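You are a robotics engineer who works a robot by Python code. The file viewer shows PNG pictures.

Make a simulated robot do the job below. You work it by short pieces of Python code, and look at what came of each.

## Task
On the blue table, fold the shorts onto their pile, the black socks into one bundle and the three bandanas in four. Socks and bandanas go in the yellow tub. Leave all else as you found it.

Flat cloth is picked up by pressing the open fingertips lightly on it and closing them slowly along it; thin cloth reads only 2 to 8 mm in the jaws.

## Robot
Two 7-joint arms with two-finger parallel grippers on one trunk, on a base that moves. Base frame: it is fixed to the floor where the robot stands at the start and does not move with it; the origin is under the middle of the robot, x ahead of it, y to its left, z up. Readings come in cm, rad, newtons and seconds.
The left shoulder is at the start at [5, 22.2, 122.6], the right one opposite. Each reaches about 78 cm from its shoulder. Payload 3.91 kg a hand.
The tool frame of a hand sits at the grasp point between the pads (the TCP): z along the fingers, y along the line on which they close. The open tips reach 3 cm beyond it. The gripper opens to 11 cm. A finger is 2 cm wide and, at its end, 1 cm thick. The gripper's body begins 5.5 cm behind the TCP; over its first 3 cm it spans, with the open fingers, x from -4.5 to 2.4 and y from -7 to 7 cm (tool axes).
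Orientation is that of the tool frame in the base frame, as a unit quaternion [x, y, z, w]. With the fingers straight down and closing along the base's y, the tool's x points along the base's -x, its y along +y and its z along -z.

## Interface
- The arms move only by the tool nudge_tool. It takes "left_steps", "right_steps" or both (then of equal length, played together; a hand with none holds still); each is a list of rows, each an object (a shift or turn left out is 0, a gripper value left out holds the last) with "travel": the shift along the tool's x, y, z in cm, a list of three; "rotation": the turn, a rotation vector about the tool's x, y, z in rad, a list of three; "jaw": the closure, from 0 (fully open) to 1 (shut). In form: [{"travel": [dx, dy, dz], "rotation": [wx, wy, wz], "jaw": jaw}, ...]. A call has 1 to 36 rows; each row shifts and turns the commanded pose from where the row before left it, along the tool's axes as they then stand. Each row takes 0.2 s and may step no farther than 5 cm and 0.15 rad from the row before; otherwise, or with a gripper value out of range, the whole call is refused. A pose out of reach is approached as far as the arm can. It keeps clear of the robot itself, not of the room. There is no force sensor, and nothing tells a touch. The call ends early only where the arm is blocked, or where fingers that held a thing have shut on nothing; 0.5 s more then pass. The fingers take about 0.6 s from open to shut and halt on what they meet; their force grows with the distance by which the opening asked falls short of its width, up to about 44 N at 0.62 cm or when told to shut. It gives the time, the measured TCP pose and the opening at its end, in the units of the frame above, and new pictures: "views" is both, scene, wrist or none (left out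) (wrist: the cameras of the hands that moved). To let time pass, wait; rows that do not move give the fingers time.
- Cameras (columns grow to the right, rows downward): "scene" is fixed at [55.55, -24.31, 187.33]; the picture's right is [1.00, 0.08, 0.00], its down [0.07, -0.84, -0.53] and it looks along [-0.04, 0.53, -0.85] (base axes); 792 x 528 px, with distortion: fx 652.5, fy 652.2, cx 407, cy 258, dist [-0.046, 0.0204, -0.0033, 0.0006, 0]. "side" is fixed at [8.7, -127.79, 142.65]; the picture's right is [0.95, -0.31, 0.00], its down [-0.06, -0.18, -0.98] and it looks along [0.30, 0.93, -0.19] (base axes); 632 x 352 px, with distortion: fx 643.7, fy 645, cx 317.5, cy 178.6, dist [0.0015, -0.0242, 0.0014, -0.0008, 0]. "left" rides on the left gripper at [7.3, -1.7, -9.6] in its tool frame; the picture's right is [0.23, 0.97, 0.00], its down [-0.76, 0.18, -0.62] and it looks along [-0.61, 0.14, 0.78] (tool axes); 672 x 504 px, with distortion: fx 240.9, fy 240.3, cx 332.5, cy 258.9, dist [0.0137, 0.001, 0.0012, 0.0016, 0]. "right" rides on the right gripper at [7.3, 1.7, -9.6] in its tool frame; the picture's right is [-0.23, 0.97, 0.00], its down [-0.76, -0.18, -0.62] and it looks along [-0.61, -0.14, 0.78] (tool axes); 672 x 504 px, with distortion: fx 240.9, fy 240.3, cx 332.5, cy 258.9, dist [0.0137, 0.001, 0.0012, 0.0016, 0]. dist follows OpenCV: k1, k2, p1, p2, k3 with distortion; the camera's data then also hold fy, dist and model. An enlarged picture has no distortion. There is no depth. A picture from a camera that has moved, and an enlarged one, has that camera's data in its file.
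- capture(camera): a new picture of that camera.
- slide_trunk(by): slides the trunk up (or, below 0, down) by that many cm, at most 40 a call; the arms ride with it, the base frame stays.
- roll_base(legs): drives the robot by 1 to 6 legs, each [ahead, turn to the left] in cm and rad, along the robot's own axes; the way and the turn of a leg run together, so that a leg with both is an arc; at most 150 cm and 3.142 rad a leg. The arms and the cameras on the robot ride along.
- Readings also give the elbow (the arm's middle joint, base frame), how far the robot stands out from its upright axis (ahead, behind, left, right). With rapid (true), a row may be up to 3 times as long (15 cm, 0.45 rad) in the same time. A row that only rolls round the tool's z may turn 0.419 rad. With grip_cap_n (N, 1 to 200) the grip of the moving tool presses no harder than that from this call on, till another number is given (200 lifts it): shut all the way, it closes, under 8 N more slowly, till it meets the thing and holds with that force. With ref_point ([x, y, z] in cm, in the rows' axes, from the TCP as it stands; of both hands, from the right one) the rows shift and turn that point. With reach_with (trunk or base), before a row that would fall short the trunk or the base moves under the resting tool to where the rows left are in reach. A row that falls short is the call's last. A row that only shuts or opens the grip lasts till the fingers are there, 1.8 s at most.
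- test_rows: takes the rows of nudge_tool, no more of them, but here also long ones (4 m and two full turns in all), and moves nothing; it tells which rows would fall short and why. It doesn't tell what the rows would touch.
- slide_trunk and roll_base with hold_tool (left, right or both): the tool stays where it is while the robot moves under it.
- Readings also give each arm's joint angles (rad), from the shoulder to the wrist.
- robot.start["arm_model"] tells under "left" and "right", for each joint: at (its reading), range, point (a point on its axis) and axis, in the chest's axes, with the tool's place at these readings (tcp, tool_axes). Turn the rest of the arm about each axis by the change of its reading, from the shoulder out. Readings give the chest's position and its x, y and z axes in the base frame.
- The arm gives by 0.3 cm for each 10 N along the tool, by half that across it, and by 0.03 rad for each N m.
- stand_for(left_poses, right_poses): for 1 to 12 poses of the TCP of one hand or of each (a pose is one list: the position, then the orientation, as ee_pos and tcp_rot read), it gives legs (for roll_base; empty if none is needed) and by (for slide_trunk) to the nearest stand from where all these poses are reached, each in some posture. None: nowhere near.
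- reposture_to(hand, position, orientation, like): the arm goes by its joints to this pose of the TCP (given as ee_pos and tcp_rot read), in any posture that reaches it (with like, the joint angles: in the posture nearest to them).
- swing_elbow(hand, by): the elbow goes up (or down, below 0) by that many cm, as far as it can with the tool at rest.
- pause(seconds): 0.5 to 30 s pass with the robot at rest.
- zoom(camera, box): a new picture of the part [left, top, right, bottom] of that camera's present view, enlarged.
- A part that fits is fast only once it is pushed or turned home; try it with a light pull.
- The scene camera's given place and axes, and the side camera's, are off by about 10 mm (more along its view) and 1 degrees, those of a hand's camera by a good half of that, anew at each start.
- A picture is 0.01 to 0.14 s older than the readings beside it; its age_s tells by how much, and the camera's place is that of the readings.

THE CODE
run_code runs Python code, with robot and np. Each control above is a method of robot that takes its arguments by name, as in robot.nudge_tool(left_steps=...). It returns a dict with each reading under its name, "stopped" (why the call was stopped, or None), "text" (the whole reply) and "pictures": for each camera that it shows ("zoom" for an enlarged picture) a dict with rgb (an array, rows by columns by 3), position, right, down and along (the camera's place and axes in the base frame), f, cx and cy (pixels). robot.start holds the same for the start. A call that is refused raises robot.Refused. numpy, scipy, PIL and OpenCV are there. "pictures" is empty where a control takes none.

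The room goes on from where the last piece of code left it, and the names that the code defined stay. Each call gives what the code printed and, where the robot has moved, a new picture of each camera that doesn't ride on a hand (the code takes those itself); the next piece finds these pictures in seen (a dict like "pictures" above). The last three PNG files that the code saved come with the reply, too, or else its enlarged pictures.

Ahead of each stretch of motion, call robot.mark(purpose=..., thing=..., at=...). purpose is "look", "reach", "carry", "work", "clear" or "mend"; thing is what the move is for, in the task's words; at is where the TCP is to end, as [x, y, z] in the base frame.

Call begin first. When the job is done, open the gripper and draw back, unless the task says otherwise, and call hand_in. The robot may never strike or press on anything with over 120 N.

Request:
begin()

```text
The code runs in /workdir/runs/start0.
time: 0.0
left_ee_pos: [34.33, 31.77, 131.07]
left_tcp_rot: [0.0, 1.0, 0.0, 0.001]
left_opening: 10.98
left_joint angles: [-0.122, 2.29, 0.581, 1.719, 2.356, -1.778, 0.499]
left_elbow: [9.2, 43.9, 142.7]
right_ee_pos: [27.81, -2.43, 139.01]
right_tcp_rot: [0.002, 1.0, 0.001, -0.001]
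right_opening: 10.98
right_joint angles: [2.724, 0.255, -1.789, 1.449, -0.475, 1.817, -1.929]
right_elbow: [17.3, -27.9, 149.2]
trunk travel left (down, up): [-46.8, 1.4]
robot x, y, heading: [0.03, 0.0, -0.005]
stands out: [39.0, 29.0, 51.0, 34.0]
chest position: [-0.0, -0.0, 122.64]
chest axes: [[1.0, 0.0, 0.0], [0.0, 1.0, 0.0], [0.0, 0.0, 1.0]]
at 0 s; pictures: scene, side
```

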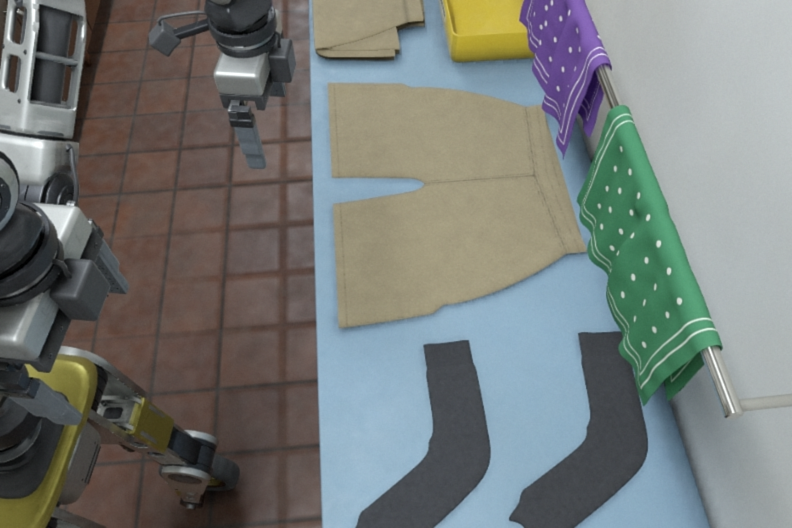

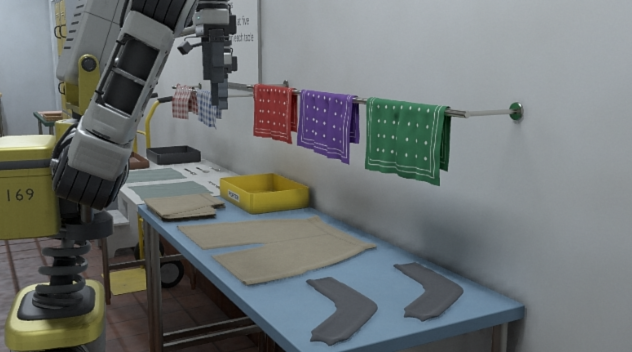

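```python
import numpy as np, cv2, json
from PIL import Image
print(robot.start.keys())
for k,v in robot.start.items():
    if k not in('pictures',): print(k, v if k!='text' else '')
for k,v in robot.start['pictures'].items():
    print(k,{a:(b if a!='rgb' else b.shape) for a,b in v.items()})
L=robot.capture(camera='left'); R=robot.capture(camera='right')
Image.fromarray(L['pictures']['left']['rgb']).save('l.png')
Image.fromarray(R['pictures']['right']['rgb']).save('r.png')
z=robot.zoom(camera='side',box=[120,60,400,240])
Image.fromarray(z['pictures']['zoom']['rgb']).save('z.png')
print({a:(b if a!='rgb' else b.shape) for a,b in z['pictures']['zoom'].items()})
print({a:(b if a!='rgb' else b.shape) for a,b in L['pictures']['left'].items()})
```

```text
dict_keys(['stopped', 'text', 'time', 'left_ee_pos', 'left_tcp_rot', 'left_opening', 'left_joint angles', 'left_elbow', 'right_ee_pos', 'right_tcp_rot', 'right_opening', 'right_joint angles', 'right_elbow', 'trunk travel left (down, up)', 'robot x, y, heading', 'stands out', 'chest position', 'chest axes', 'pictures', 'arm_model'])
stopped None
text 
time 0.0
left_ee_pos [34.33, 31.77, 131.07]
left_tcp_rot [0.0, 1.0, 0.0, 0.001]
left_opening 10.98
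left_joint angles [-0.122, 2.29, 0.581, 1.719, 2.356, -1.778, 0.499]
left_elbow [9.2, 43.9, 142.7]
right_ee_pos [27.81, -2.43, 139.01]
right_tcp_rot [0.002, 1.0, 0.001, -0.001]
right_opening 10.98
right_joint angles [2.724, 0.255, -1.789, 1.449, -0.475, 1.817, -1.929]
right_elbow [17.3, -27.9, 149.2]
trunk travel left (down, up) [-46.8, 1.4]
robot x, y, heading [0.03, 0.0, -0.005]
stands out [39.0, 29.0, 51.0, 34.0]
chest position [-0.0, -0.0, 122.64]
chest axes [[1.0, 0.0, 0.0], [0.0, 1.0, 0.0], [0.0, 0.0, 1.0]]
arm_model {'left': {'at': [-0.12252, 2.29057, 0.58032, 1.71932, 2.35637, -1.77849, 0.49934], 'range': [[-1.15192, 2.96706], [-0.40143, 2.56563], [-2.56563, 2.56563], [0.03491, 2.51327], [-2.86234, 2.86234], [-2.00713, 2.00713], [-3.00197, 3.00197]], 'point': [[5.0, 15.78, 0.0], [5.0, 22.22, 0.0], [5.72, 28.94, 5.84], [9.16, 43.88, 20.08], [17.49, 40.94, 23.38], [34.31, 31.76, 27.43], [34.32, 31.76, 21.93]], 'axis': [[0.0, -1.0, 0.0], [0.9925, 0.0, -0.1222], [-0.0806, -0.752, -0.6542], [0.4673, 0.5513, -0.6912], [-0.8588, 0.4687, -0.2068], [-0.479, -0.8778, -0.0007], [-0.001, -0.0003, 1.0]], 'slides': [False, False, False, False, False, False, False], 'tcp': [34.33, 31.77, 8.43], 'tool_axes': [[-1.0, 0.0001, -0.001], [0.0001, 1.0, 0.0003], [0.001, 0.0003, -1.0]]}, 'right': {'at': [2.72394, 0.25552, -1.78826, 1.44845, -0.47473, 1.81706, -1.92789], 'range': [[-1.15192, 2.96706], [-0.40143, 2.56563], [-2.56563, 2.56563], [0.03491, 2.51327], [-2.86234, 2.86234], [-2.00713, 2.00713], [-3.00197, 3.00197]], 'point': [[5.0, -15.78, 0.0], [5.0, -22.22, 0.0], [8.5, -24.48, 7.9], [17.27, -27.86, 26.59], [21.14, -20.23, 30.57], [27.86, -2.47, 35.37], [27.84, -2.46, 29.87]], 'axis': [[0.0, -1.0, 0.0], [0.914, 0.0, -0.4056], [0.3925, -0.2527, 0.8844], [-0.8704, 0.2087, 0.4459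], [0.3429, 0.9069, 0.2449], [-0.9356, 0.3529, 0.0031], [-0.0025, 0.0021, -1.0]], 'slides': [False, False, False, False, False, False, False], 'tcp': [27.81, -2.43, 16.37], 'tool_axes': [[-1.0, 0.0035, 0.0025], [0.0035, 1.0, 0.0021], [-0.0025, 0.0021, -1.0]]}}
scene {'position': array([ 55.55, -24.31, 187.33]), 'right': array([0.9964, 0.0843, 0.    ]), 'down': array([ 0.0713, -0.843 , -0.5331]), 'along': array([-0.0449,  0.5312, -0.846 ]), 'f': 652.5, 'cx': 407.0, 'cy': 258.0, 'fy': 652.2, 'dist': array([-0.046 ,  0.0204, -0.0033,  0.0006,  0.    ]), 'model': 'radial', 'age_s': 0.086, 'rgb': (528, 792, 3)}
right {'position': array([ 20.47,  -0.71, 148.59]), 'right': array([2.309e-01, 9.729e-01, 9.000e-04]), 'down': array([ 0.7622, -0.1814,  0.6213]), 'along': array([ 0.6047, -0.1428, -0.7836]), 'f': 240.9, 'cx': 332.5, 'cy': 258.9, 'fy': 240.3, 'dist': array([0.0137, 0.001 , 0.0012, 0.0016, 0.    ]), 'model': 'radial', 'age_s': 0.039, 'rgb': (504, 672, 3)}
left {'position': array([ 27.12,  30.08, 140.61]), 'right': array([-0.2269,  0.974 , -0.0011]), 'down': array([0.7608, 0.1778, 0.6242]), 'along': array([ 0.6081,  0.1408, -0.7813]), 'f': 240.9, 'cx': 332.5, 'cy': 258.9, 'fy': 240.3, 'dist': array([0.0137, 0.001 , 0.0012, 0.0016, 0.    ]), 'model': 'radial', 'age_s': 0.03, 'rgb': (504, 672, 3)}
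side {'position': array([   8.7 , -127.79,  142.65]), 'right': array([ 0.951 , -0.3091,  0.    ]), 'down': array([-0.0585, -0.1799, -0.9819]), 'along': array([ 0.3035,  0.9339, -0.1892]), 'f': 643.7, 'cx': 317.5, 'cy': 178.6, 'fy': 645.0, 'dist': array([ 0.0015, -0.0242,  0.0014, -0.0008,  0.    ]), 'model': 'radial', 'age_s': 0.076, 'rgb': (352, 632, 3)}
{'position': array([   8.7 , -127.79,  142.65]), 'right': array([ 0.951 , -0.3091,  0.    ]), 'down': array([-0.0585, -0.1799, -0.9819]), 'along': array([ 0.3035,  0.9339, -0.1892]), 'f': 1257.7, 'cx': 428.1, 'cy': 231.4, 'age_s': 0.076, 'rgb': (351, 632, 3)}
{'position': array([ 27.12,  30.08, 140.61]), 'right': array([-0.2269,  0.974 , -0.0011]), 'down': array([0.7608, 0.1778, 0.6242]), 'along': array([ 0.6081,  0.1408, -0.7813]), 'f': 240.9, 'cx': 332.5, 'cy': 258.9, 'fy': 240.3, 'dist': array([0.0137, 0.001 , 0.0012, 0.0016, 0.    ]), 'model': 'radial', 'age_s': 0.03, 'rgb': (504, 672, 3)}
at 0 s; pictures: l.png, r.png, z.png
```

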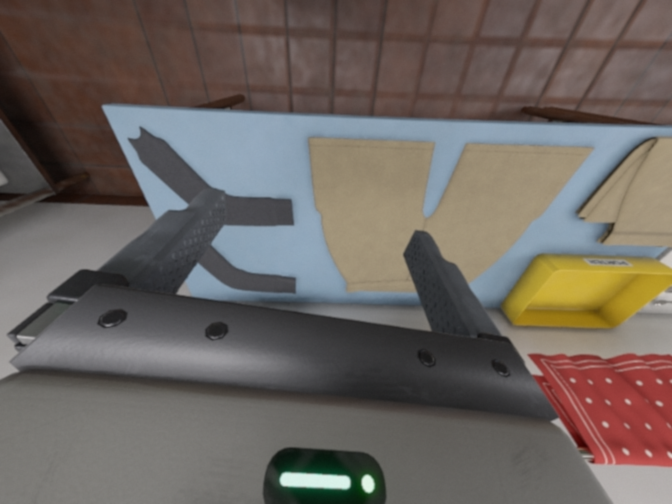

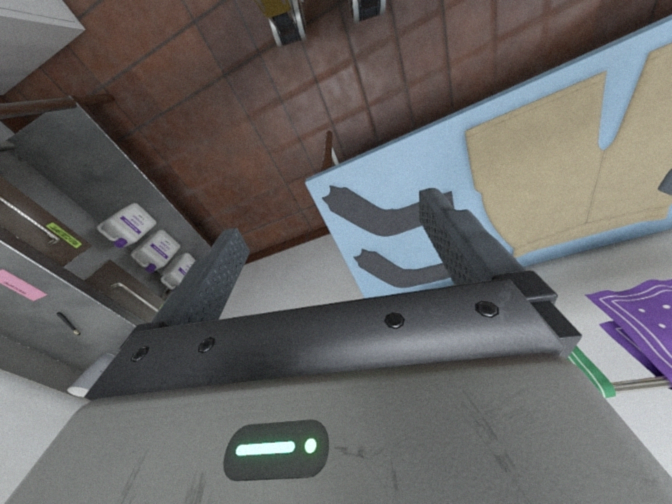

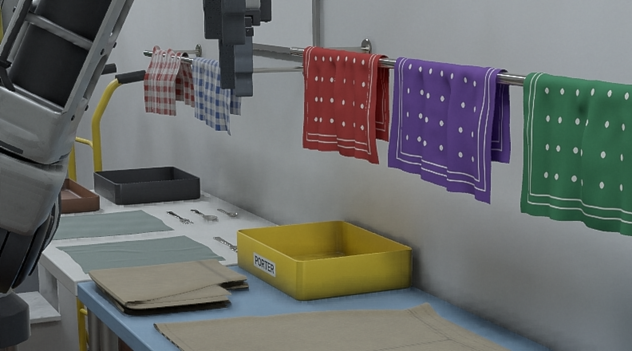

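```python
from scipy.spatial.transform import Rotation as Rot
def ray(c,uv):
    uv=np.array(uv,float).reshape(-1,1,2)
    K=np.array([[c['f'],0,c['cx']],[0,c.get('fy',c['f']),c['cy']],[0,0,1]])
    d=c.get('dist',None)
    p=cv2.undistortPoints(uv,K,None if d is None else np.array(d,float)).reshape(-1,2)
    v=p[:,:1]*np.array(c['right'])+p[:,1:]*np.array(c['down'])+np.array(c['along'])
    return v/np.linalg.norm(v,axis=1,keepdims=True)
def onz(c,uv,z):
    v=ray(c,uv);o=np.array(c['position']);t=(z-o[2])/v[:,2]
    return o+v*t[:,None]
def proj(c,P):
    P=np.array(P,float).reshape(-1,3)-np.array(c['position'])
    M=np.array([c['right'],c['down'],c['along']])
    Q=P@M.T
    K=np.array([[c['f'],0,c['cx']],[0,c.get('fy',c['f']),c['cy']],[0,0,1]])
    d=c.get('dist',np.zeros(5))
    return cv2.projectPoints(Q,np.zeros(3),np.zeros(3),K,np.array(d,float))[0].reshape(-1,2)
def tri(*obs):
    A=np.zeros((3,3));b=np.zeros(3);rs=[]
    for c,uv in obs:
        v=ray(c,uv)[0];o=np.array(c['position']);M=np.eye(3)-np.outer(v,v);A+=M;b+=M@o;rs.append((o,v))
    p=np.linalg.solve(A,b)
    return p,[float(np.linalg.norm(np.cross(p-o,v))) for o,v in rs]
np.set_printoptions(precision=2,suppress=True,linewidth=150)
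S0=robot.start['pictures']['scene'];D0=robot.start['pictures']['side'];L0=L['pictures']['left'];R0=R['pictures']['right']
def save(c,name,box=None,s=1,grid=False):
    im=Image.fromarray(c['rgb'] if isinstance(c,dict) else c)
    if box: im=im.crop(box)
    if s!=1: im=im.resize((int(im.width*s),int(im.height*s)),Image.BICUBIC)
    im.save(name)
save(S0,'a.png',(290,0,792,528),2)
save(D0,'b.png',(120,60,560,352),3)
save(L0,'c.png',(80,80,672,480),2)
```

```text
at 0 s; pictures: a.png, b.png, c.png
```

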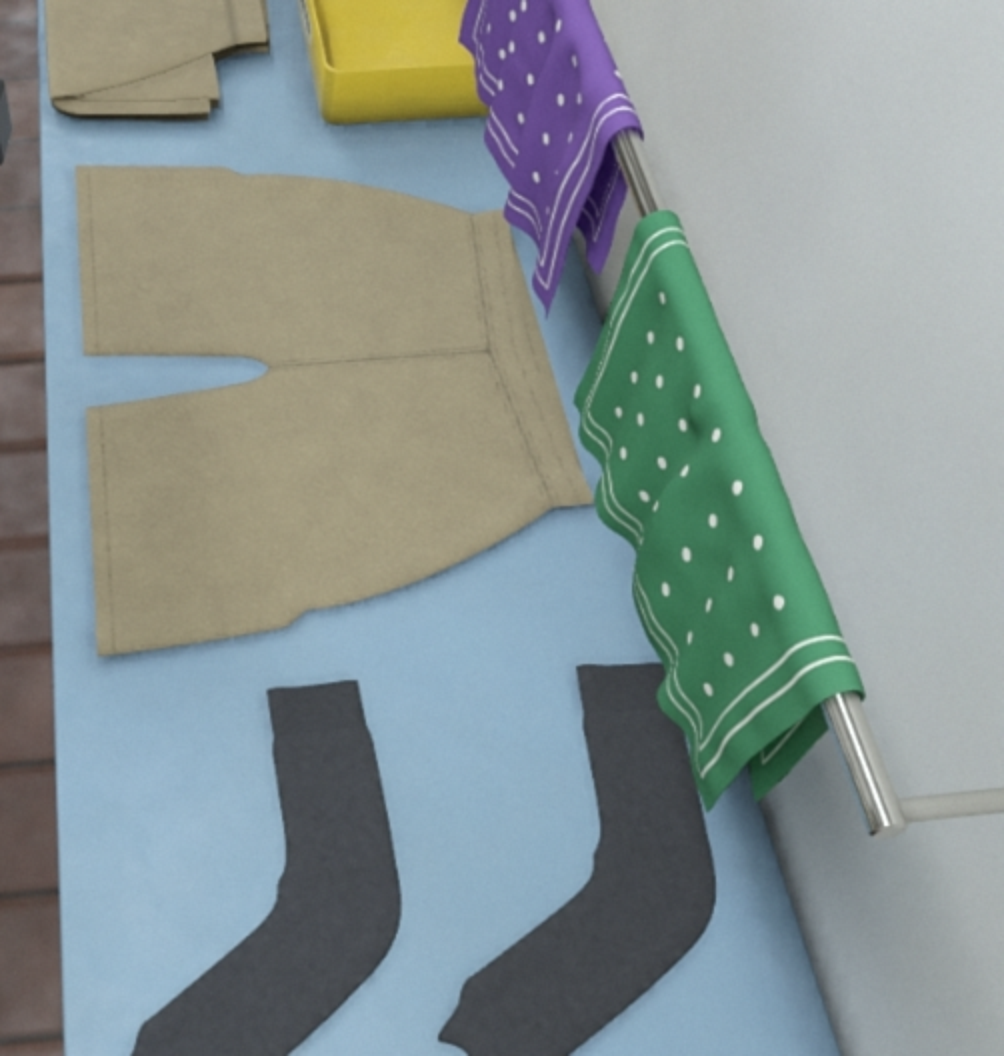

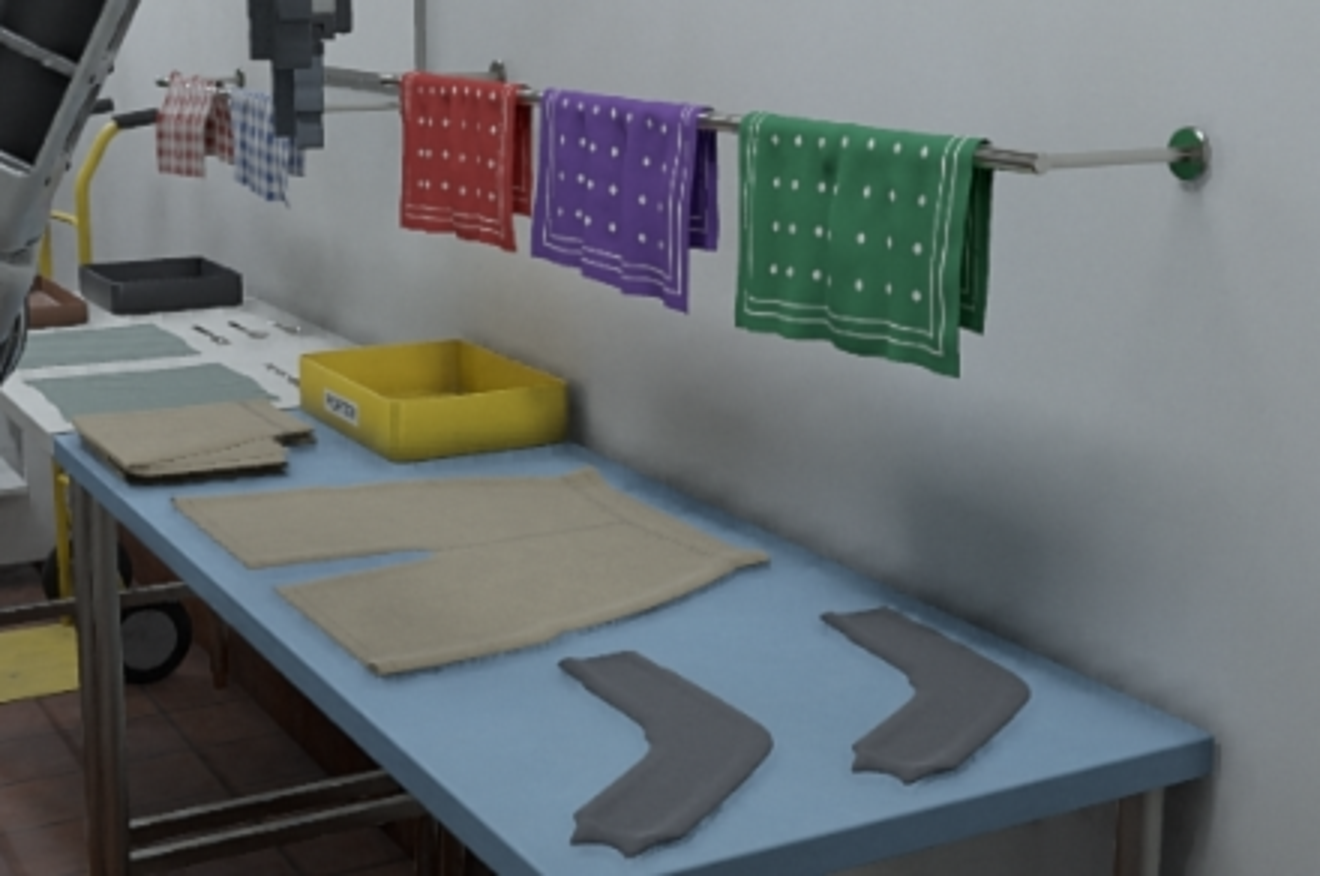

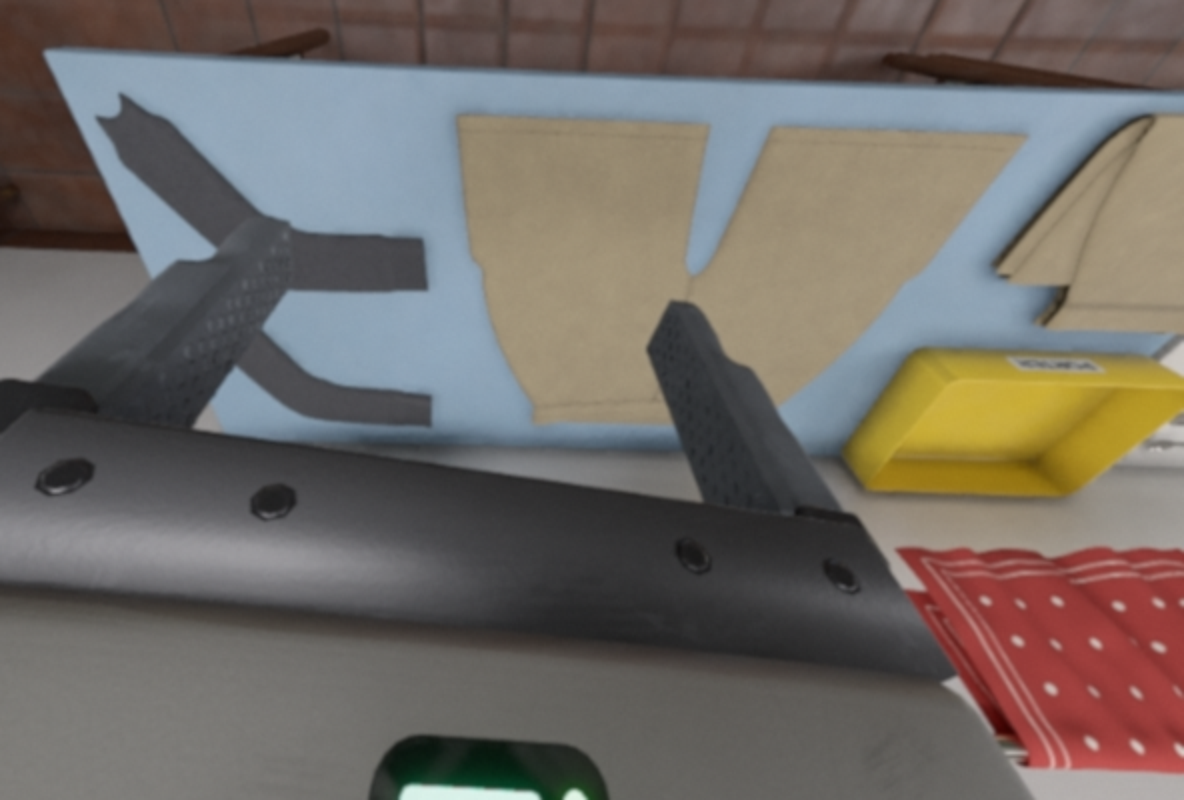

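```python
a=lambda x,y:(290+x/2-.25,y/2-.25)
b=lambda x,y:(120+x/3-.33,60+y/3-.33)
c=lambda x,y:(80+x/2-.25,80+y/2-.25)
pts={
'hemR_out':[(S0,a(98,655)),(D0,b(380,675)),(L0,c(458,116)),(R0,(466,130))],
'hemR_in':[(S0,a(87,408)),(D0,b(277,589)),(L0,c(710,125)),(R0,(606,71))],
'hemL_in':[(S0,a(84,354)),(D0,b(249,567)),(L0,c(773,128))],
'hemL_out':[(S0,a(76,167)),(D0,b(172,499)),(L0,c(1029,135))],
'crotch':[(S0,a(270,368)),(D0,b(433,551)),(L0,c(692,278)),(R0,(602,151))],
'waistR':[(S0,a(594,504)),(D0,b(769,560)),(L0,c(535,423)),(R0,(516,259))],
'waistL':[(S0,a(505,211)),(D0,b(588,467))],
's1a':[(S0,a(267,689)),(D0,b(558,662)),(L0,c(423,238))],
's1b':[(S0,a(358,681)),(D0,b(634,651)),(L0,c(428,289))],
's2a':[(S0,a(577,665)),(D0,b(820,615)),(L0,c(431,395))],
's2toe':[(S0,a(439,1039)),(D0,b(852,768)),(R0,(354,258))],
'tabcorner':[(L0,c(44,49)),(R0,(306,181))],
'tabfar':[(D0,b(1214,738))],
'railend':[(S0,a(884,828)),(D0,b(1038,162))],
'greenR_front':[(S0,a(708,810)),(D0,b(959,377))],
'greenR_back':[(S0,a(757,799)),(D0,b(983,334))],
'greenL_front':[(S0,a(575,405)),(D0,b(736,325))],
'greenRtop':[(S0,a(848,692)),(D0,b(985,141))],
'greenLtop':[(S0,a(660,211)),(D0,b(748,114))],
'purpR_front':[(S0,a(547,317)),(D0,b(688,311))],
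'purpR_back':[(S0,a(598,273)),(D0,b(717,249))],
'purpRtop':[(S0,a(629,127)),(D0,b(704,107))],
'purpL_front':[(S0,a(459,40)),(D0,b(531,256))],
'redR_front':[(L0,c(896,549)),(D0,b(515,251))],
'pile_c':[(S0,a(210,117)),(D0,b(286,473)),(L0,c(997,272))],
}
P={}
for k,o in pts.items():
    if len(o)>1:
        p,e=tri(*o);P[k]=p;print(k,p,np.round(e,2))
z=robot.zoom(camera='scene',box=[300,0,450,100]);save(z['pictures']['zoom'],'a.png')
z=robot.zoom(camera='side',box=[130,170,250,240]);save(z['pictures']['zoom'],'b.png',s=1.5)
z=robot.zoom(camera='left',box=[540,120,672,270]);save(z['pictures']['zoom'],'c.png',s=1.5)
```

```text
hemR_out [39.55 26.89 84.3 ] [1.67 0.63 0.93 0.59]
hemR_in [34.68 53.07 84.76] [1.36 0.52 0.93 0.32]
hemL_in [33.3  59.29 85.26] [1.23 0.3  1.  ]
hemL_out [28.43 84.4  86.39] [1.03 0.16 0.89]
crotch [51.99 59.53 84.9 ] [1.37 0.55 1.06 0.1 ]
waistR [84.04 47.1  84.17] [2.02 0.91 1.25 0.58]
waistL [75.41 78.83 87.81] [0.23 0.23]
s1a [54.67 24.66 84.32] [1.49 0.84 1.17]
s1b [62.31 26.27 83.85] [1.42 0.88 1.13]
s2a [81.56 29.25 84.15] [1.44 1.   1.17]
s2toe [69.22 -5.02 85.93] [0.16 0.58 0.69]
tabcorner [ 43.18 -13.53  82.92] [0.54 0.54]
railend [ 83.67  -2.62 129.81] [0.12 0.12]
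greenR_front [ 81.63   4.29 112.5 ] [0.09 0.09]
greenR_back [ 83.35   3.87 115.88] [0.1 0.1]
greenL_front [ 75.29  34.62 111.9 ] [0.02 0.02]
greenRtop [ 82.64   3.62 130.89] [0.2 0.2]
greenLtop [ 76.18  34.67 131.16] [0. 0.]
purpR_front [ 73.62  42.75 111.99] [0.01 0.01]
purpR_back [ 76.09  41.84 117.98] [0.08 0.08]
purpRtop [ 74.75  41.72 131.39] [0.09 0.09]
purpL_front [ 66.86  72.67 113.57] [0.17 0.17]
redR_front [ 67.36  83.94 111.91] [1.01 1.01]
pile_c [42.48 94.83 85.75] [1.23 0.28 1.25]
at 0 s; pictures: a.png, b.png, c.png
```

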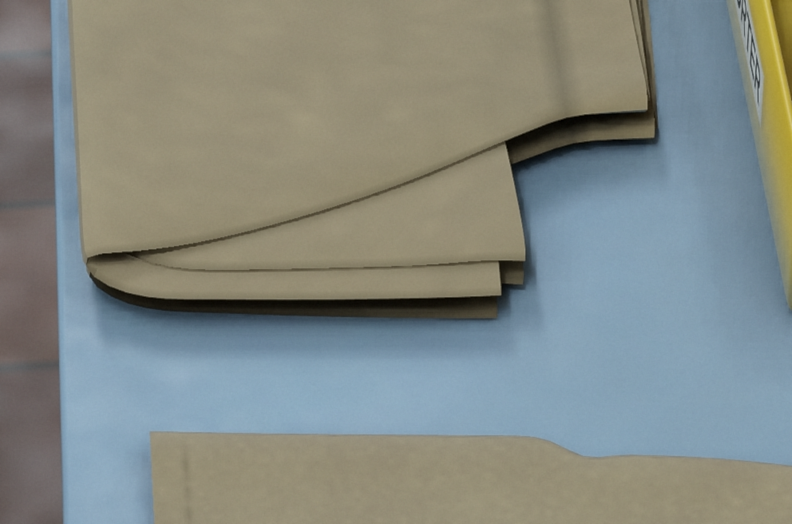

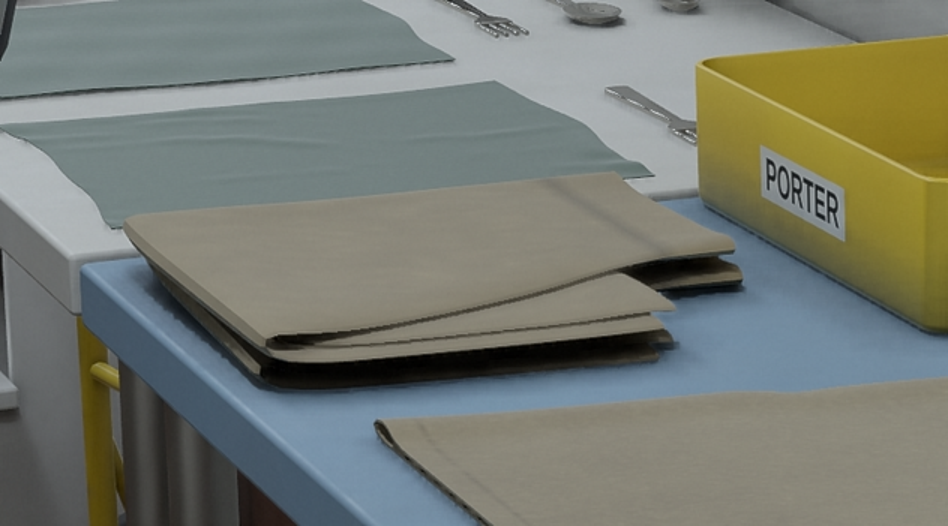

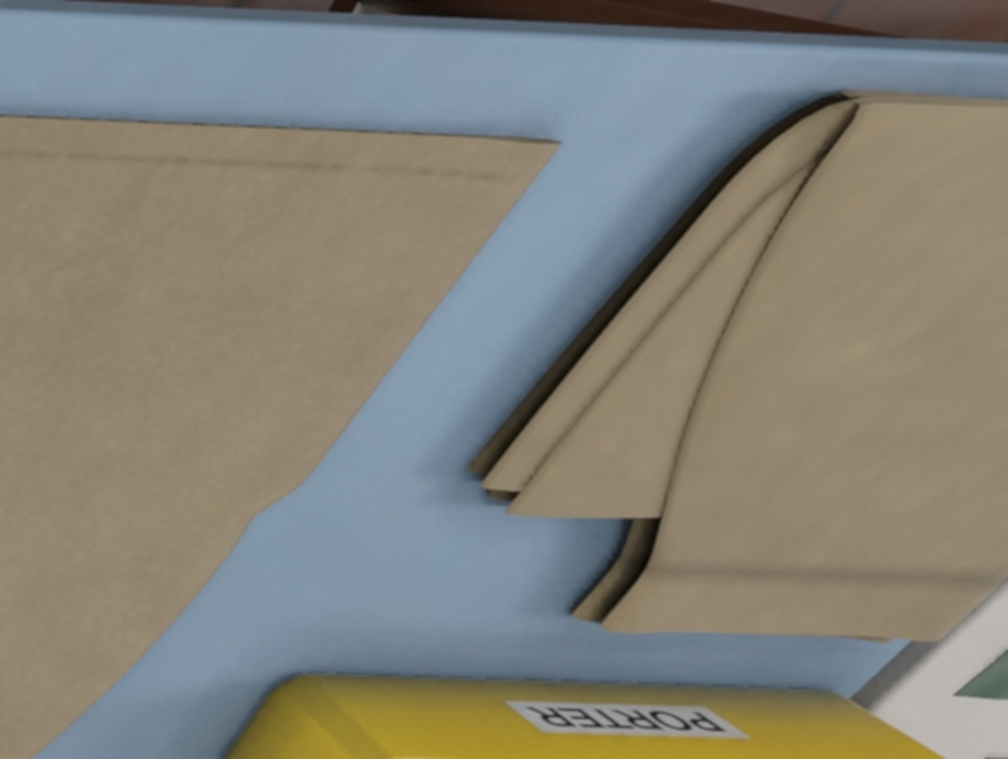

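```python
z=robot.zoom(camera='scene',box=[0,280,340,528]);save(z['pictures']['zoom'],'a.png')
z=robot.zoom(camera='side',box=[0,0,320,352]);save(z['pictures']['zoom'],'b.png',s=2)
save(R0,'c.png',s=2)
```

```text
at 0 s; pictures: a.png, b.png, c.png
```

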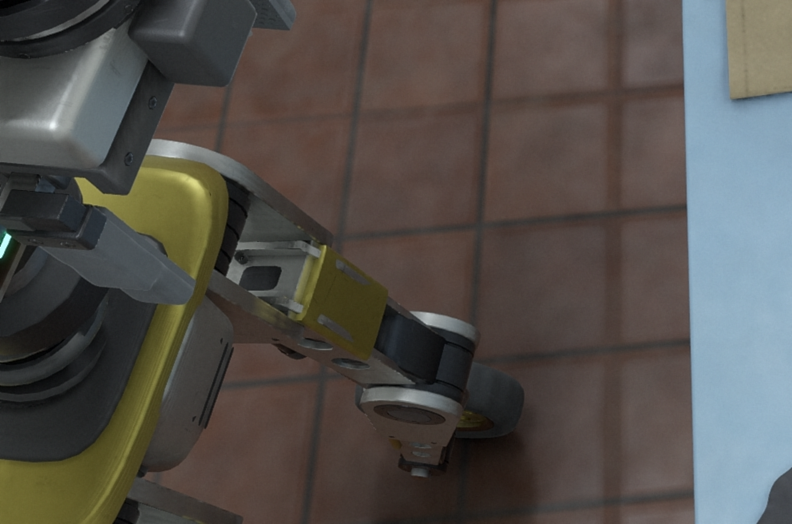

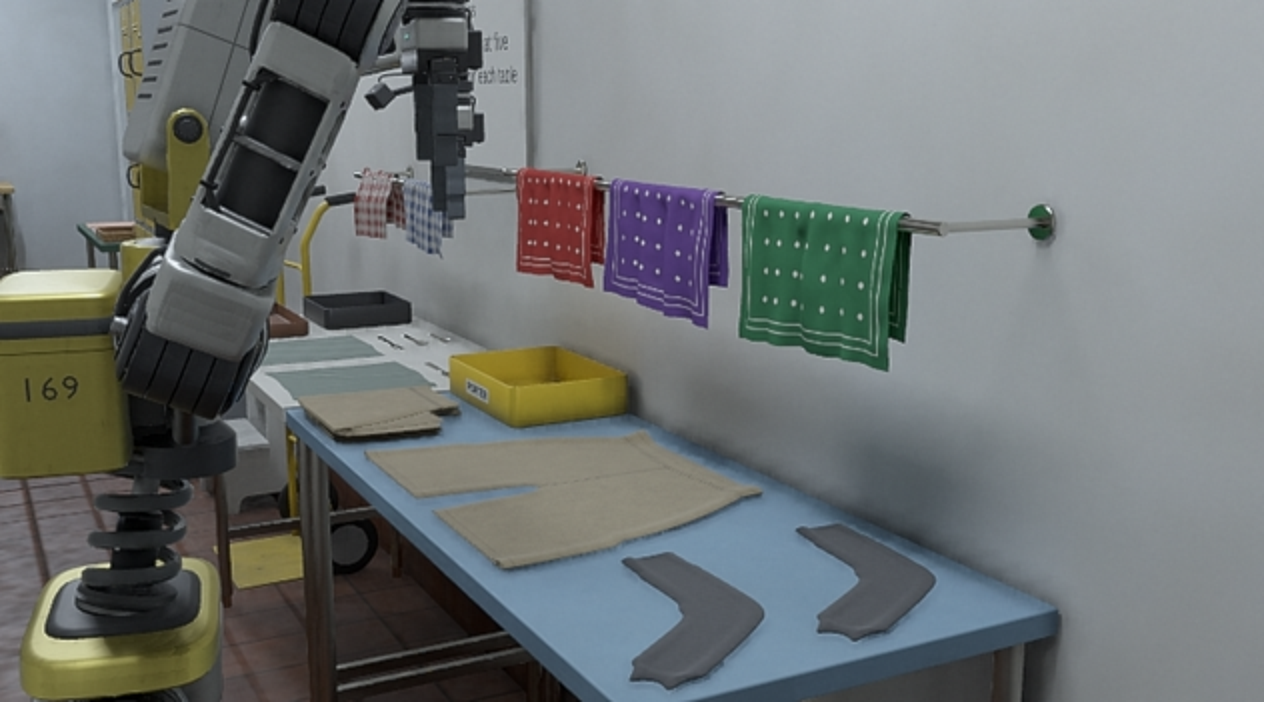

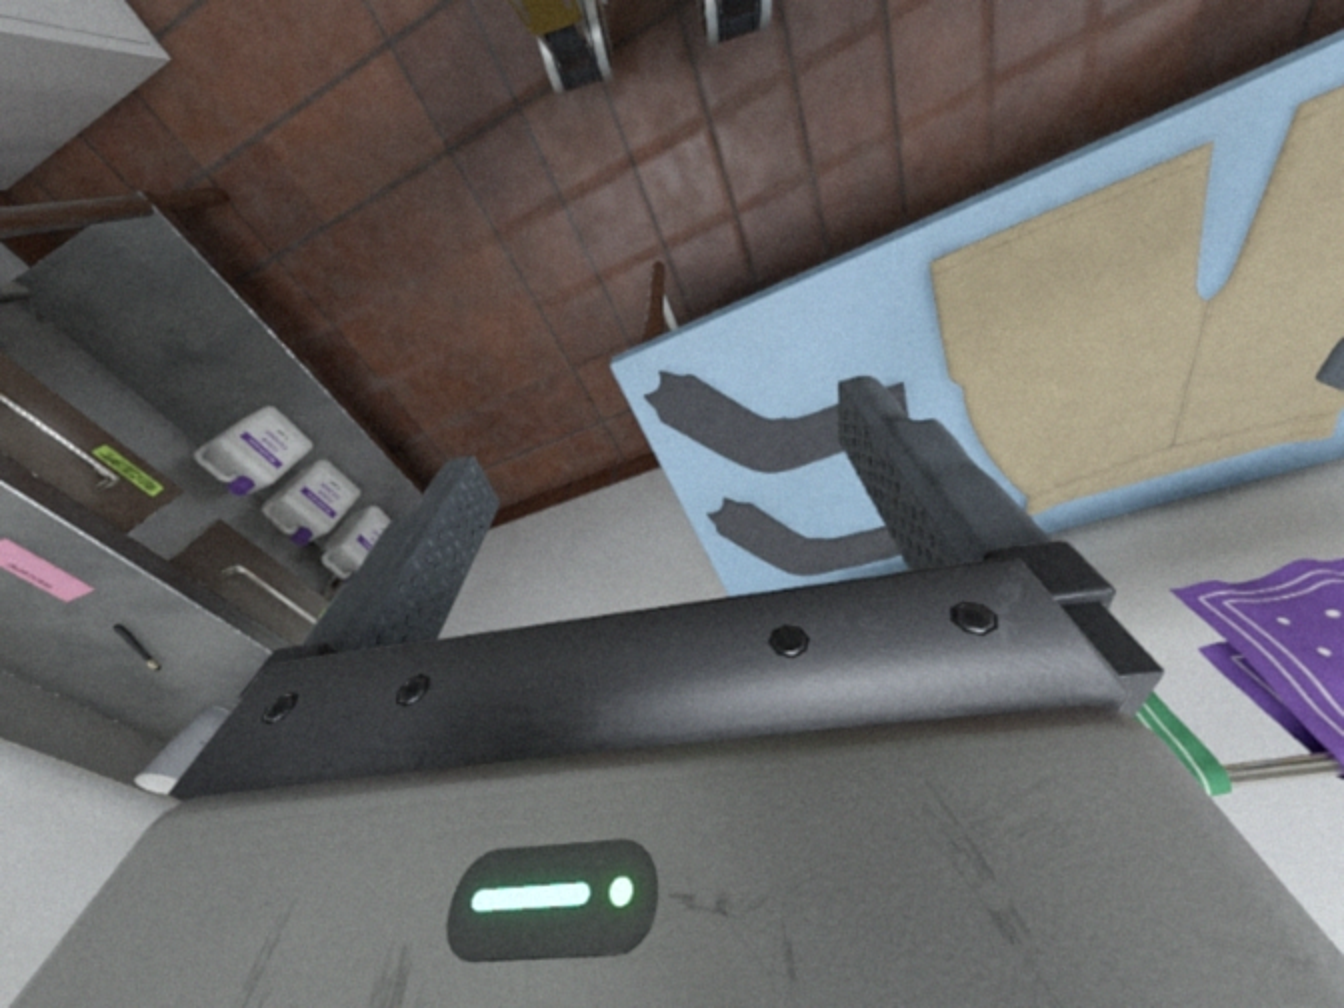

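```python
def tool(pos,q): return np.array(pos,float),Rot.from_quat(q)
def tips(pos,q,op):
    p,r=tool(pos,q)
    return np.array([p+r.apply([sx,sy*(op/2+t),3]) for sy in(-1,1) for sx in(-1,1) for t in(0,1)])
st=robot.start
TL=tips(st['left_ee_pos'],st['left_tcp_rot'],10.98);TR=tips(st['right_ee_pos'],st['right_tcp_rot'],10.98)
def zoomv(cam,box,name,pts=None,s=1):
    z=robot.zoom(camera=cam,box=box)['pictures']['zoom']
    im=z['rgb'].copy()
    if s!=1: im=cv2.resize(im,None,fx=s,fy=s,interpolation=cv2.INTER_CUBIC)
    if pts is not None:
        for u in proj(z,pts): cv2.circle(im,(int(round((u[0]+.5)*s-.5)),int(round((u[1]+.5)*s-.5))),2,(255,0,0),-1)
    Image.fromarray(im).save(name);return z
z1=zoomv('scene',[180,80,330,180],'a.png',np.r_[TL,TR])
z2=zoomv('scene',[0,240,200,440],'b.png',np.r_[TL,TR])
z3=zoomv('side',[180,60,280,120],'c.png',np.r_[TL,TR],s=1.5)
print(TL,TR)
```

```text
[[ 35.34  26.28 128.07]
 [ 35.34  25.28 128.07]
 [ 33.34  26.28 128.07]
 [ 33.34  25.28 128.07]
 [ 35.34  37.26 128.07]
 [ 35.34  38.26 128.07]
 [ 33.34  37.26 128.07]
 [ 33.34  38.26 128.07]] [[ 28.78  -7.92 136.  ]
 [ 28.78  -8.92 136.  ]
 [ 26.78  -7.91 136.  ]
 [ 26.78  -8.91 136.  ]
 [ 28.83   3.06 136.02]
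 [ 28.83   4.06 136.02]
 [ 26.83   3.07 136.02]
 [ 26.83   4.07 136.02]]
at 0 s; pictures: a.png, b.png, c.png
```

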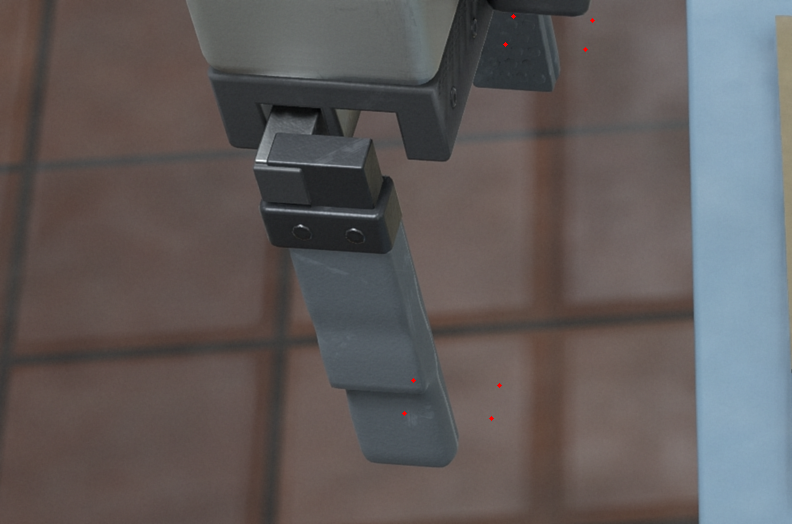

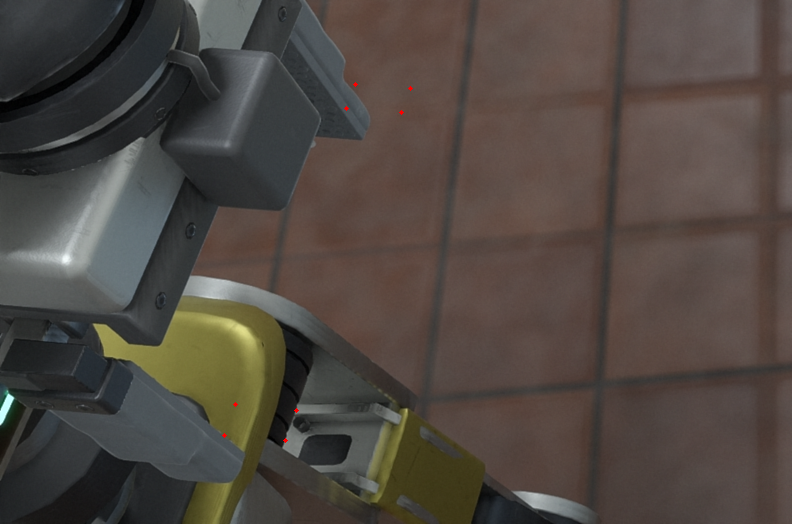

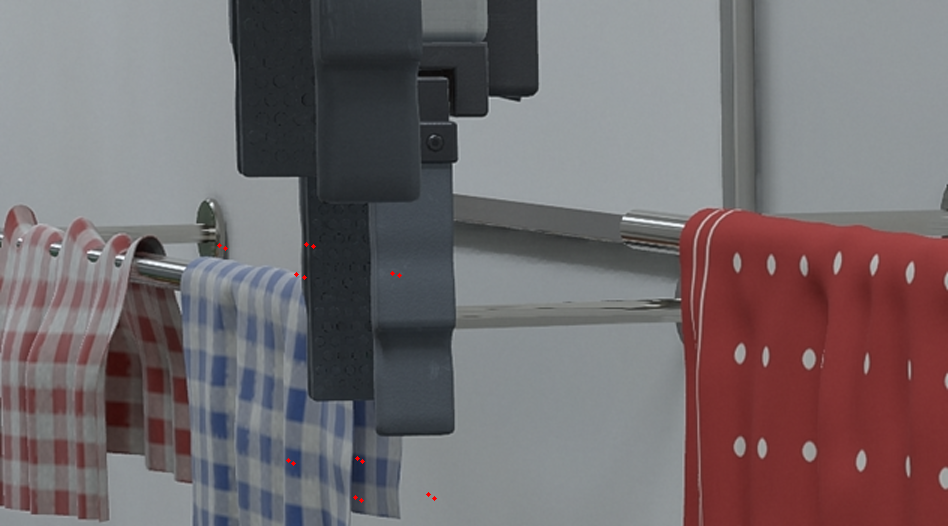

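```python
from scipy.optimize import least_squares
def corr(c,x):
    r=Rot.from_rotvec(x[3:6]);d=dict(c);d['position']=np.array(c['position'])+x[:3]
    for k in('right','down','along'): d[k]=r.apply(c[k])
    return d
def corr_hand(c,x):
    # x in camera axes
    M=np.array([c['right'],c['down'],c['along']]).T
    return corr(c,np.r_[M@x[:3],M@x[3:6]])
ids={id(S0):'scene',id(D0):'side',id(L0):'left',id(R0):'right'}
known=[('scene',z1,(407,465),[34.34,25.28,128.07]),('scene',z1,(552,91),[35.34,37.26,128.07]),
('scene',z2,(235,483),[28.78,-8.92,136]),('scene',z2,(361,139),[28.83,3.06,136.02]),
('side',z3,(369/1.5,201/1.5),[27.78,-8.92,136]),('side',z3,(415/1.5,435/1.5),[34.34,25.28,128.07]),
('side',z3,(241/1.5,176/1.5),[26.83,3.07,136.02]),('side',z3,(311/1.5,401/1.5),[33.34,37.26,128.07])]
pts['purpR_front'].append((R0,(1171/2,590/2)));pts['purpR_back'].append((R0,(1200/2,649/2)))
pts['s1toeA']=[(D0,b(571,841)),(L0,c(121,94)),(R0,(660/2,371/2))]
pts['s1toeB']=[(D0,b(630,857)),(L0,c(96,117)),(R0,(644/2,396/2))]
pts['s2toe']=[(S0,a(439,1039)),(D0,b(852,768)),(R0,(723/2,498/2))]
pts['s2toeB']=[(D0,b(908,783)),(R0,(708/2,515/2))]
pts['s1a'].append((R0,(903/2,382/2)))
pts['waistC']=[(S0,a(489,351)),(R0,(1172/2,445/2)),(D0,b(628,523))]
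flat=['hemR_out','hemR_in','hemL_in','hemL_out','crotch','waistR','waistL','s1a','s1b','s2a','s2toe','s1toeA','s1toeB','s2toeB','waistC']
names=[k for k in pts if len(pts[k])>1]
CN=['scene','side','left','right']
def fix(name,cc,X):
    x=X[CN.index(name)]
    return corr(cc,x) if name in('scene','side') else corr_hand(cc,x)
def res(v):
    X=v[:24].reshape(4,6);zt=v[24];Q=v[25:].reshape(-1,3);r=[]
    for i in range(4):
        s=1 if i<2 else .6
        r+=list(X[i,:3]/(0.8*s))+list(X[i,3:]/(0.012*s))
    for n,cc,uv,p in known:
        r+=list((proj(fix(n,cc,X),p)[0]-uv)/(cc['f']/650*0.8))
    for k,q in zip(names,Q):
        for cc,uv in pts[k]:
            r+=list((proj(fix(ids[id(cc)],cc,X),q)[0]-uv)/0.8)
        if k in flat: r.append((q[2]-zt)/0.25)
    return np.array(r)
v0=np.r_[np.zeros(24),84.5,np.concatenate([tri(*pts[k])[0] for k in names])]
sol=least_squares(res,v0,loss='soft_l1')
X=sol.x[:24].reshape(4,6);print(X[:,:3],np.degrees(X[:,3:]),sol.x[24],np.sqrt(np.mean(sol.fun**2)))
P=dict(zip(names,sol.x[25:].reshape(-1,3)))
for k in names: print(k,P[k],[np.round(proj(fix(ids[id(cc)],cc,X),P[k])[0]-uv,1) for cc,uv in pts[k]])
cov=np.linalg.inv(sol.jac.T@sol.jac);print('sd zt',np.sqrt(cov[24,24]))
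```

```text
[[ 0.24  0.95 -1.33]
 [ 0.05  0.6  -0.42]
 [ 0.96 -0.06  0.02]
 [ 0.16  0.32 -0.11]] [[ 0.99 -0.28  0.11]
 [-0.52 -0.    0.17]
 [ 0.1  -0.28  0.12]
 [ 0.02  0.28 -0.54]] 82.42513591424378 0.5702215494373049
hemR_out [39.8  28.46 82.47] [array([-0.1, -0.2]), array([0.4, 0.1]), array([ 0.3, -0.5]), array([-0.3,  0.4])]
hemR_in [34.77 55.82 82.3 ] [array([0. , 0.2]), array([-0.9, -0.6]), array([-0. ,  0.3]), array([-0.,  0.])]
hemL_in [33.42 62.68 82.44] [array([-0. ,  0.2]), array([ 0.6, -0.1]), array([ 0.3, -0.2])]
hemL_out [28.27 90.27 82.48] [array([-0.2,  0.2]), array([-0.2,  0.4]), array([0.1, 0.5])]
crotch [52.69 62.51 82.41] [array([0. , 0.5]), array([ 1.1, -0.1]), array([-0.2, -0.3]), array([ 0.9, -0.2])]
waistR [84.85 49.13 82.43] [array([-0. , -1.9]), array([ 0.6, -0.1]), array([-0.3,  0. ]), array([-1.6, -2.2])]
waistL [77.36 87.68 82.58] [array([ 0. , -0.2]), array([0. , 1.7])]
s1a [55.04 26.35 82.61] [array([0.2, 0.2]), array([-0.1,  0.4]), array([-0. ,  0.2]), array([ 0.2, -0.4])]
s1b [62.78 27.97 82.34] [array([-0.8,  0.1]), array([ 0.4, -0.1]), array([0.1, 0.9])]
s2a [82.2  31.06 82.58] [array([-0. ,  0.2]), array([-0. ,  0.3]), array([0.5, 0.2])]
s2toe [70.1  -1.68 82.44] [array([-0.2, -0.1]), array([0.3, 0.1]), array([0.2, 0.3])]
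tabcorner [ 43.31 -13.42  82.39] [array([ 0.1, -0.3]), array([0. , 0.5])]
railend [ 84.49  -0.2  128.08] [array([0., 0.]), array([-0.1,  0. ])]
greenR_front [ 82.64   7.22 110.3 ] [array([0.1, 0.1]), array([-0.3,  0. ])]
greenR_back [ 84.37   6.73 113.78] [array([0.1, 0. ]), array([-0.2,  0. ])]
greenL_front [ 76.44  38.9  109.24] [array([-0.1, -0. ]), array([0.2, 0. ])]
greenRtop [ 83.46   6.22 129.11] [array([0.2, 0.1]), array([-0.5,  0.1])]
greenLtop [ 77.32  38.8  128.97] [array([-0.2, -0.1]), array([0.5, 0. ])]
purpR_front [ 74.78  47.52 109.17] [array([0. , 0.3]), array([-0.1,  0.1]), array([0.3, 0.2])]
purpR_back [ 77.25  46.55 115.39] [array([0.2, 0. ]), array([-0.4, -0.1]), array([-0., -0.])]
purpRtop [ 75.96  46.32 129.11] [array([-0.2, -0.1]), array([0.8, 0.1])]
purpL_front [ 68.01  79.72 110.37] [array([0., 0.]), array([-0.1, -0. ])]
redR_front [ 67.99  86.46 109.95] [array([-0. ,  0.1]), array([-0.1,  0.1])]
pile_c [ 42.9  101.19  81.93] [array([ 0.6, -0.5]), array([-0.4, -0.4]), array([-0.4, -1.4])]
s1toeA [45.95 -7.05 82.4 ] [array([0.1, 0. ]), array([-0.1, -0.1]), array([0.3, 0. ])]
s1toeB [ 49.12 -10.36  82.31] [array([-0.2, -0.2]), array([-0. ,  0.2]), array([-0.3,  0. ])]
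s2toeB [73.14 -4.9  82.29] [array([ 0. , -0.3]), array([-0.2, -0. ])]
waistC [75.19 67.08 82.32] [array([ 0.1, -0. ]), array([-0.2,  0.1]), array([-0.7, -0.4])]
sd zt 0.33106723319991654
at 0 s; pictures: none, as the robot has not moved
```

```python
def cal(name,cc): return fix(name,cc,X)
S=cal('scene',S0);D=cal('side',D0);Lc=cal('left',L0);Rc=cal('right',R0)
ZT=82.0
e=onz(S,[(310,5),(313,180),(317,350),(322,520)],ZT);print(e)
e2=onz(Lc,[c(44,49),c(600,75),c(1180,92)],ZT);print(e2)
e3=onz(D,[b(54,436),b(1214,738),b(575,443),b(300,408)],ZT);print(e3)
pf=np.polyfit(np.r_[e[:,1],e2[:,1]],np.r_[e[:,0],e2[:,0]],1);print(pf,np.arctan(-pf[0]))
TH=float(np.arctan(-pf[0]))
O=np.array([pf[1],0,0.])  # point on the near edge
U=np.array([np.cos(TH),np.sin(TH),0]);V=np.array([-np.sin(TH),np.cos(TH),0]);Z=np.array([0,0,1.])
MT=np.array([U,V,Z])
def T(p): return (np.array(p,float)-O)@MT.T
def B(t): return np.array(t,float)@MT+O
for k in P: print(k,T(P[k]))
print(T(e3)); print('robot',T([0,0,0]))
def ortho(cc,name=None,ur=(-10,65),vr=(-25,140),z=82.4,s=8,step=5,marks=None):
    # picture: up = +u (away), left = +v
    vs=np.arange(vr[1],vr[0],-1/s);us=np.arange(ur[1],ur[0],-1/s)
    VV,UU=np.meshgrid(vs,us)
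    W=B(np.stack([UU,VV,np.full_like(UU,z)],-1).reshape(-1,3))
    Q=(W-cc['position'])@np.array([cc['right'],cc['down'],cc['along']]).T
    x=Q[:,0]/Q[:,2];y=Q[:,1]/Q[:,2];d=cc.get('dist',np.zeros(5));r2=x*x+y*y
    k=1+d[0]*r2+d[1]*r2*r2
    xd=x*k+2*d[2]*x*y+d[3]*(r2+2*x*x);yd=y*k+d[2]*(r2+2*y*y)+2*d[3]*x*y
    mx=xd*cc['f']+cc['cx'];my=yd*cc.get('fy',cc['f'])+cc['cy'];mx[(Q[:,2]<=0)|(r2>6)]=-10
    im=cv2.remap(cc['rgb'],mx.reshape(UU.shape).astype(np.float32),my.reshape(UU.shape).astype(np.float32),cv2.INTER_CUBIC)
    if step:
        ov=im.copy()
        for v in range(int(np.ceil(vr[0]/step)*step),int(vr[1])+1,step):
            px=int(round((vr[1]-v)*s));cv2.line(ov,(px,0),(px,im.shape[0]),(255,255,255),1)
        for u in range(int(np.ceil(ur[0]/step)*step),int(ur[1])+1,step):
            py=int(round((ur[1]-u)*s));cv2.line(ov,(0,py),(im.shape[1],py),(255,255,255),1)
        im=cv2.addWeighted(ov,.3,im,.7,0)
        for v in range(int(np.ceil(vr[0]/step)*step),int(vr[1])+1,step):
            cv2.putText(im,str(v),(int((vr[1]-v)*s)-8,12),0,.4,(255,0,0),1)
        for u in range(int(np.ceil(ur[0]/step)*step),int(ur[1])+1,step):
            cv2.putText(im,str(u),(2,int((ur[1]-u)*s)+4),0,.4,(255,0,0),1)
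    if marks is not None:
        for m in marks: cv2.circle(im,(int(round((vr[1]-m[1])*s)),int(round((ur[1]-m[0])*s))),3,(255,0,255),-1)
    if name: Image.fromarray(im).save(name)
    return im
ortho(S,'a.png');ortho(Lc,'b.png');ortho(D,'c.png')
```

```text
[[ 19.15 119.35  82.  ]
 [ 29.61  61.87  82.  ]
 [ 36.6   23.89  82.  ]
 [ 41.83  -4.19  82.  ]]
[[ 43.49 -13.76  82.  ]
 [ 32.82  42.34  82.  ]
 [ 21.57 101.76  82.  ]]
[[ 16.99 128.07  82.  ]
 [100.75  -3.98  82.  ]
 [ 80.86 104.23  82.  ]
 [ 50.3  134.8   82.  ]]
[-0.19 40.95] 0.18378596979321618
hemR_out [ 4.07 28.19 82.47]
hemR_in [ 4.12 56.01 82.3 ]
hemL_in [ 4.05 63.   82.44]
hemL_out [ 4.03 91.06 82.48]
crotch [22.96 59.31 82.41]
waistR [52.14 40.28 82.43]
waistL [51.82 79.55 82.58]
s1a [18.66 23.33 82.61]
s1b [26.57 23.51 82.34]
s2a [46.23 23.   82.58]
s2toe [28.35 -6.97 82.44]
tabcorner [ -0.13 -13.62  82.39]
railend [ 42.77  -8.16 128.08]
greenR_front [ 42.31  -0.52 110.3 ]
greenR_back [ 43.91  -1.32 113.78]
greenL_front [ 42.    31.76 109.24]
greenRtop [ 42.93  -1.65 129.11]
greenLtop [ 42.84  31.5  128.97]
purpR_front [ 41.94  40.54 109.17]
purpR_back [ 44.19  39.13 115.39]
purpRtop [ 42.88  39.14 129.11]
purpL_front [ 41.17  73.44 110.37]
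redR_front [ 42.39  80.06 109.95]
pile_c [20.41 99.13 81.93]
s1toeA [ 3.63 -7.85 82.4 ]
s1toeB [  6.13 -11.68  82.31]
s2toeB [ 30.75 -10.7   82.29]
waistC [45.92 59.69 82.32]
[[ -0.16 130.29  82.  ]
 [ 58.06 -14.84  82.  ]
 [ 58.28  95.18  82.  ]
 [ 33.83 130.82  82.  ]]
robot [-40.26   7.48   0.  ]
at 0 s; pictures: a.png, b.png, c.png
```

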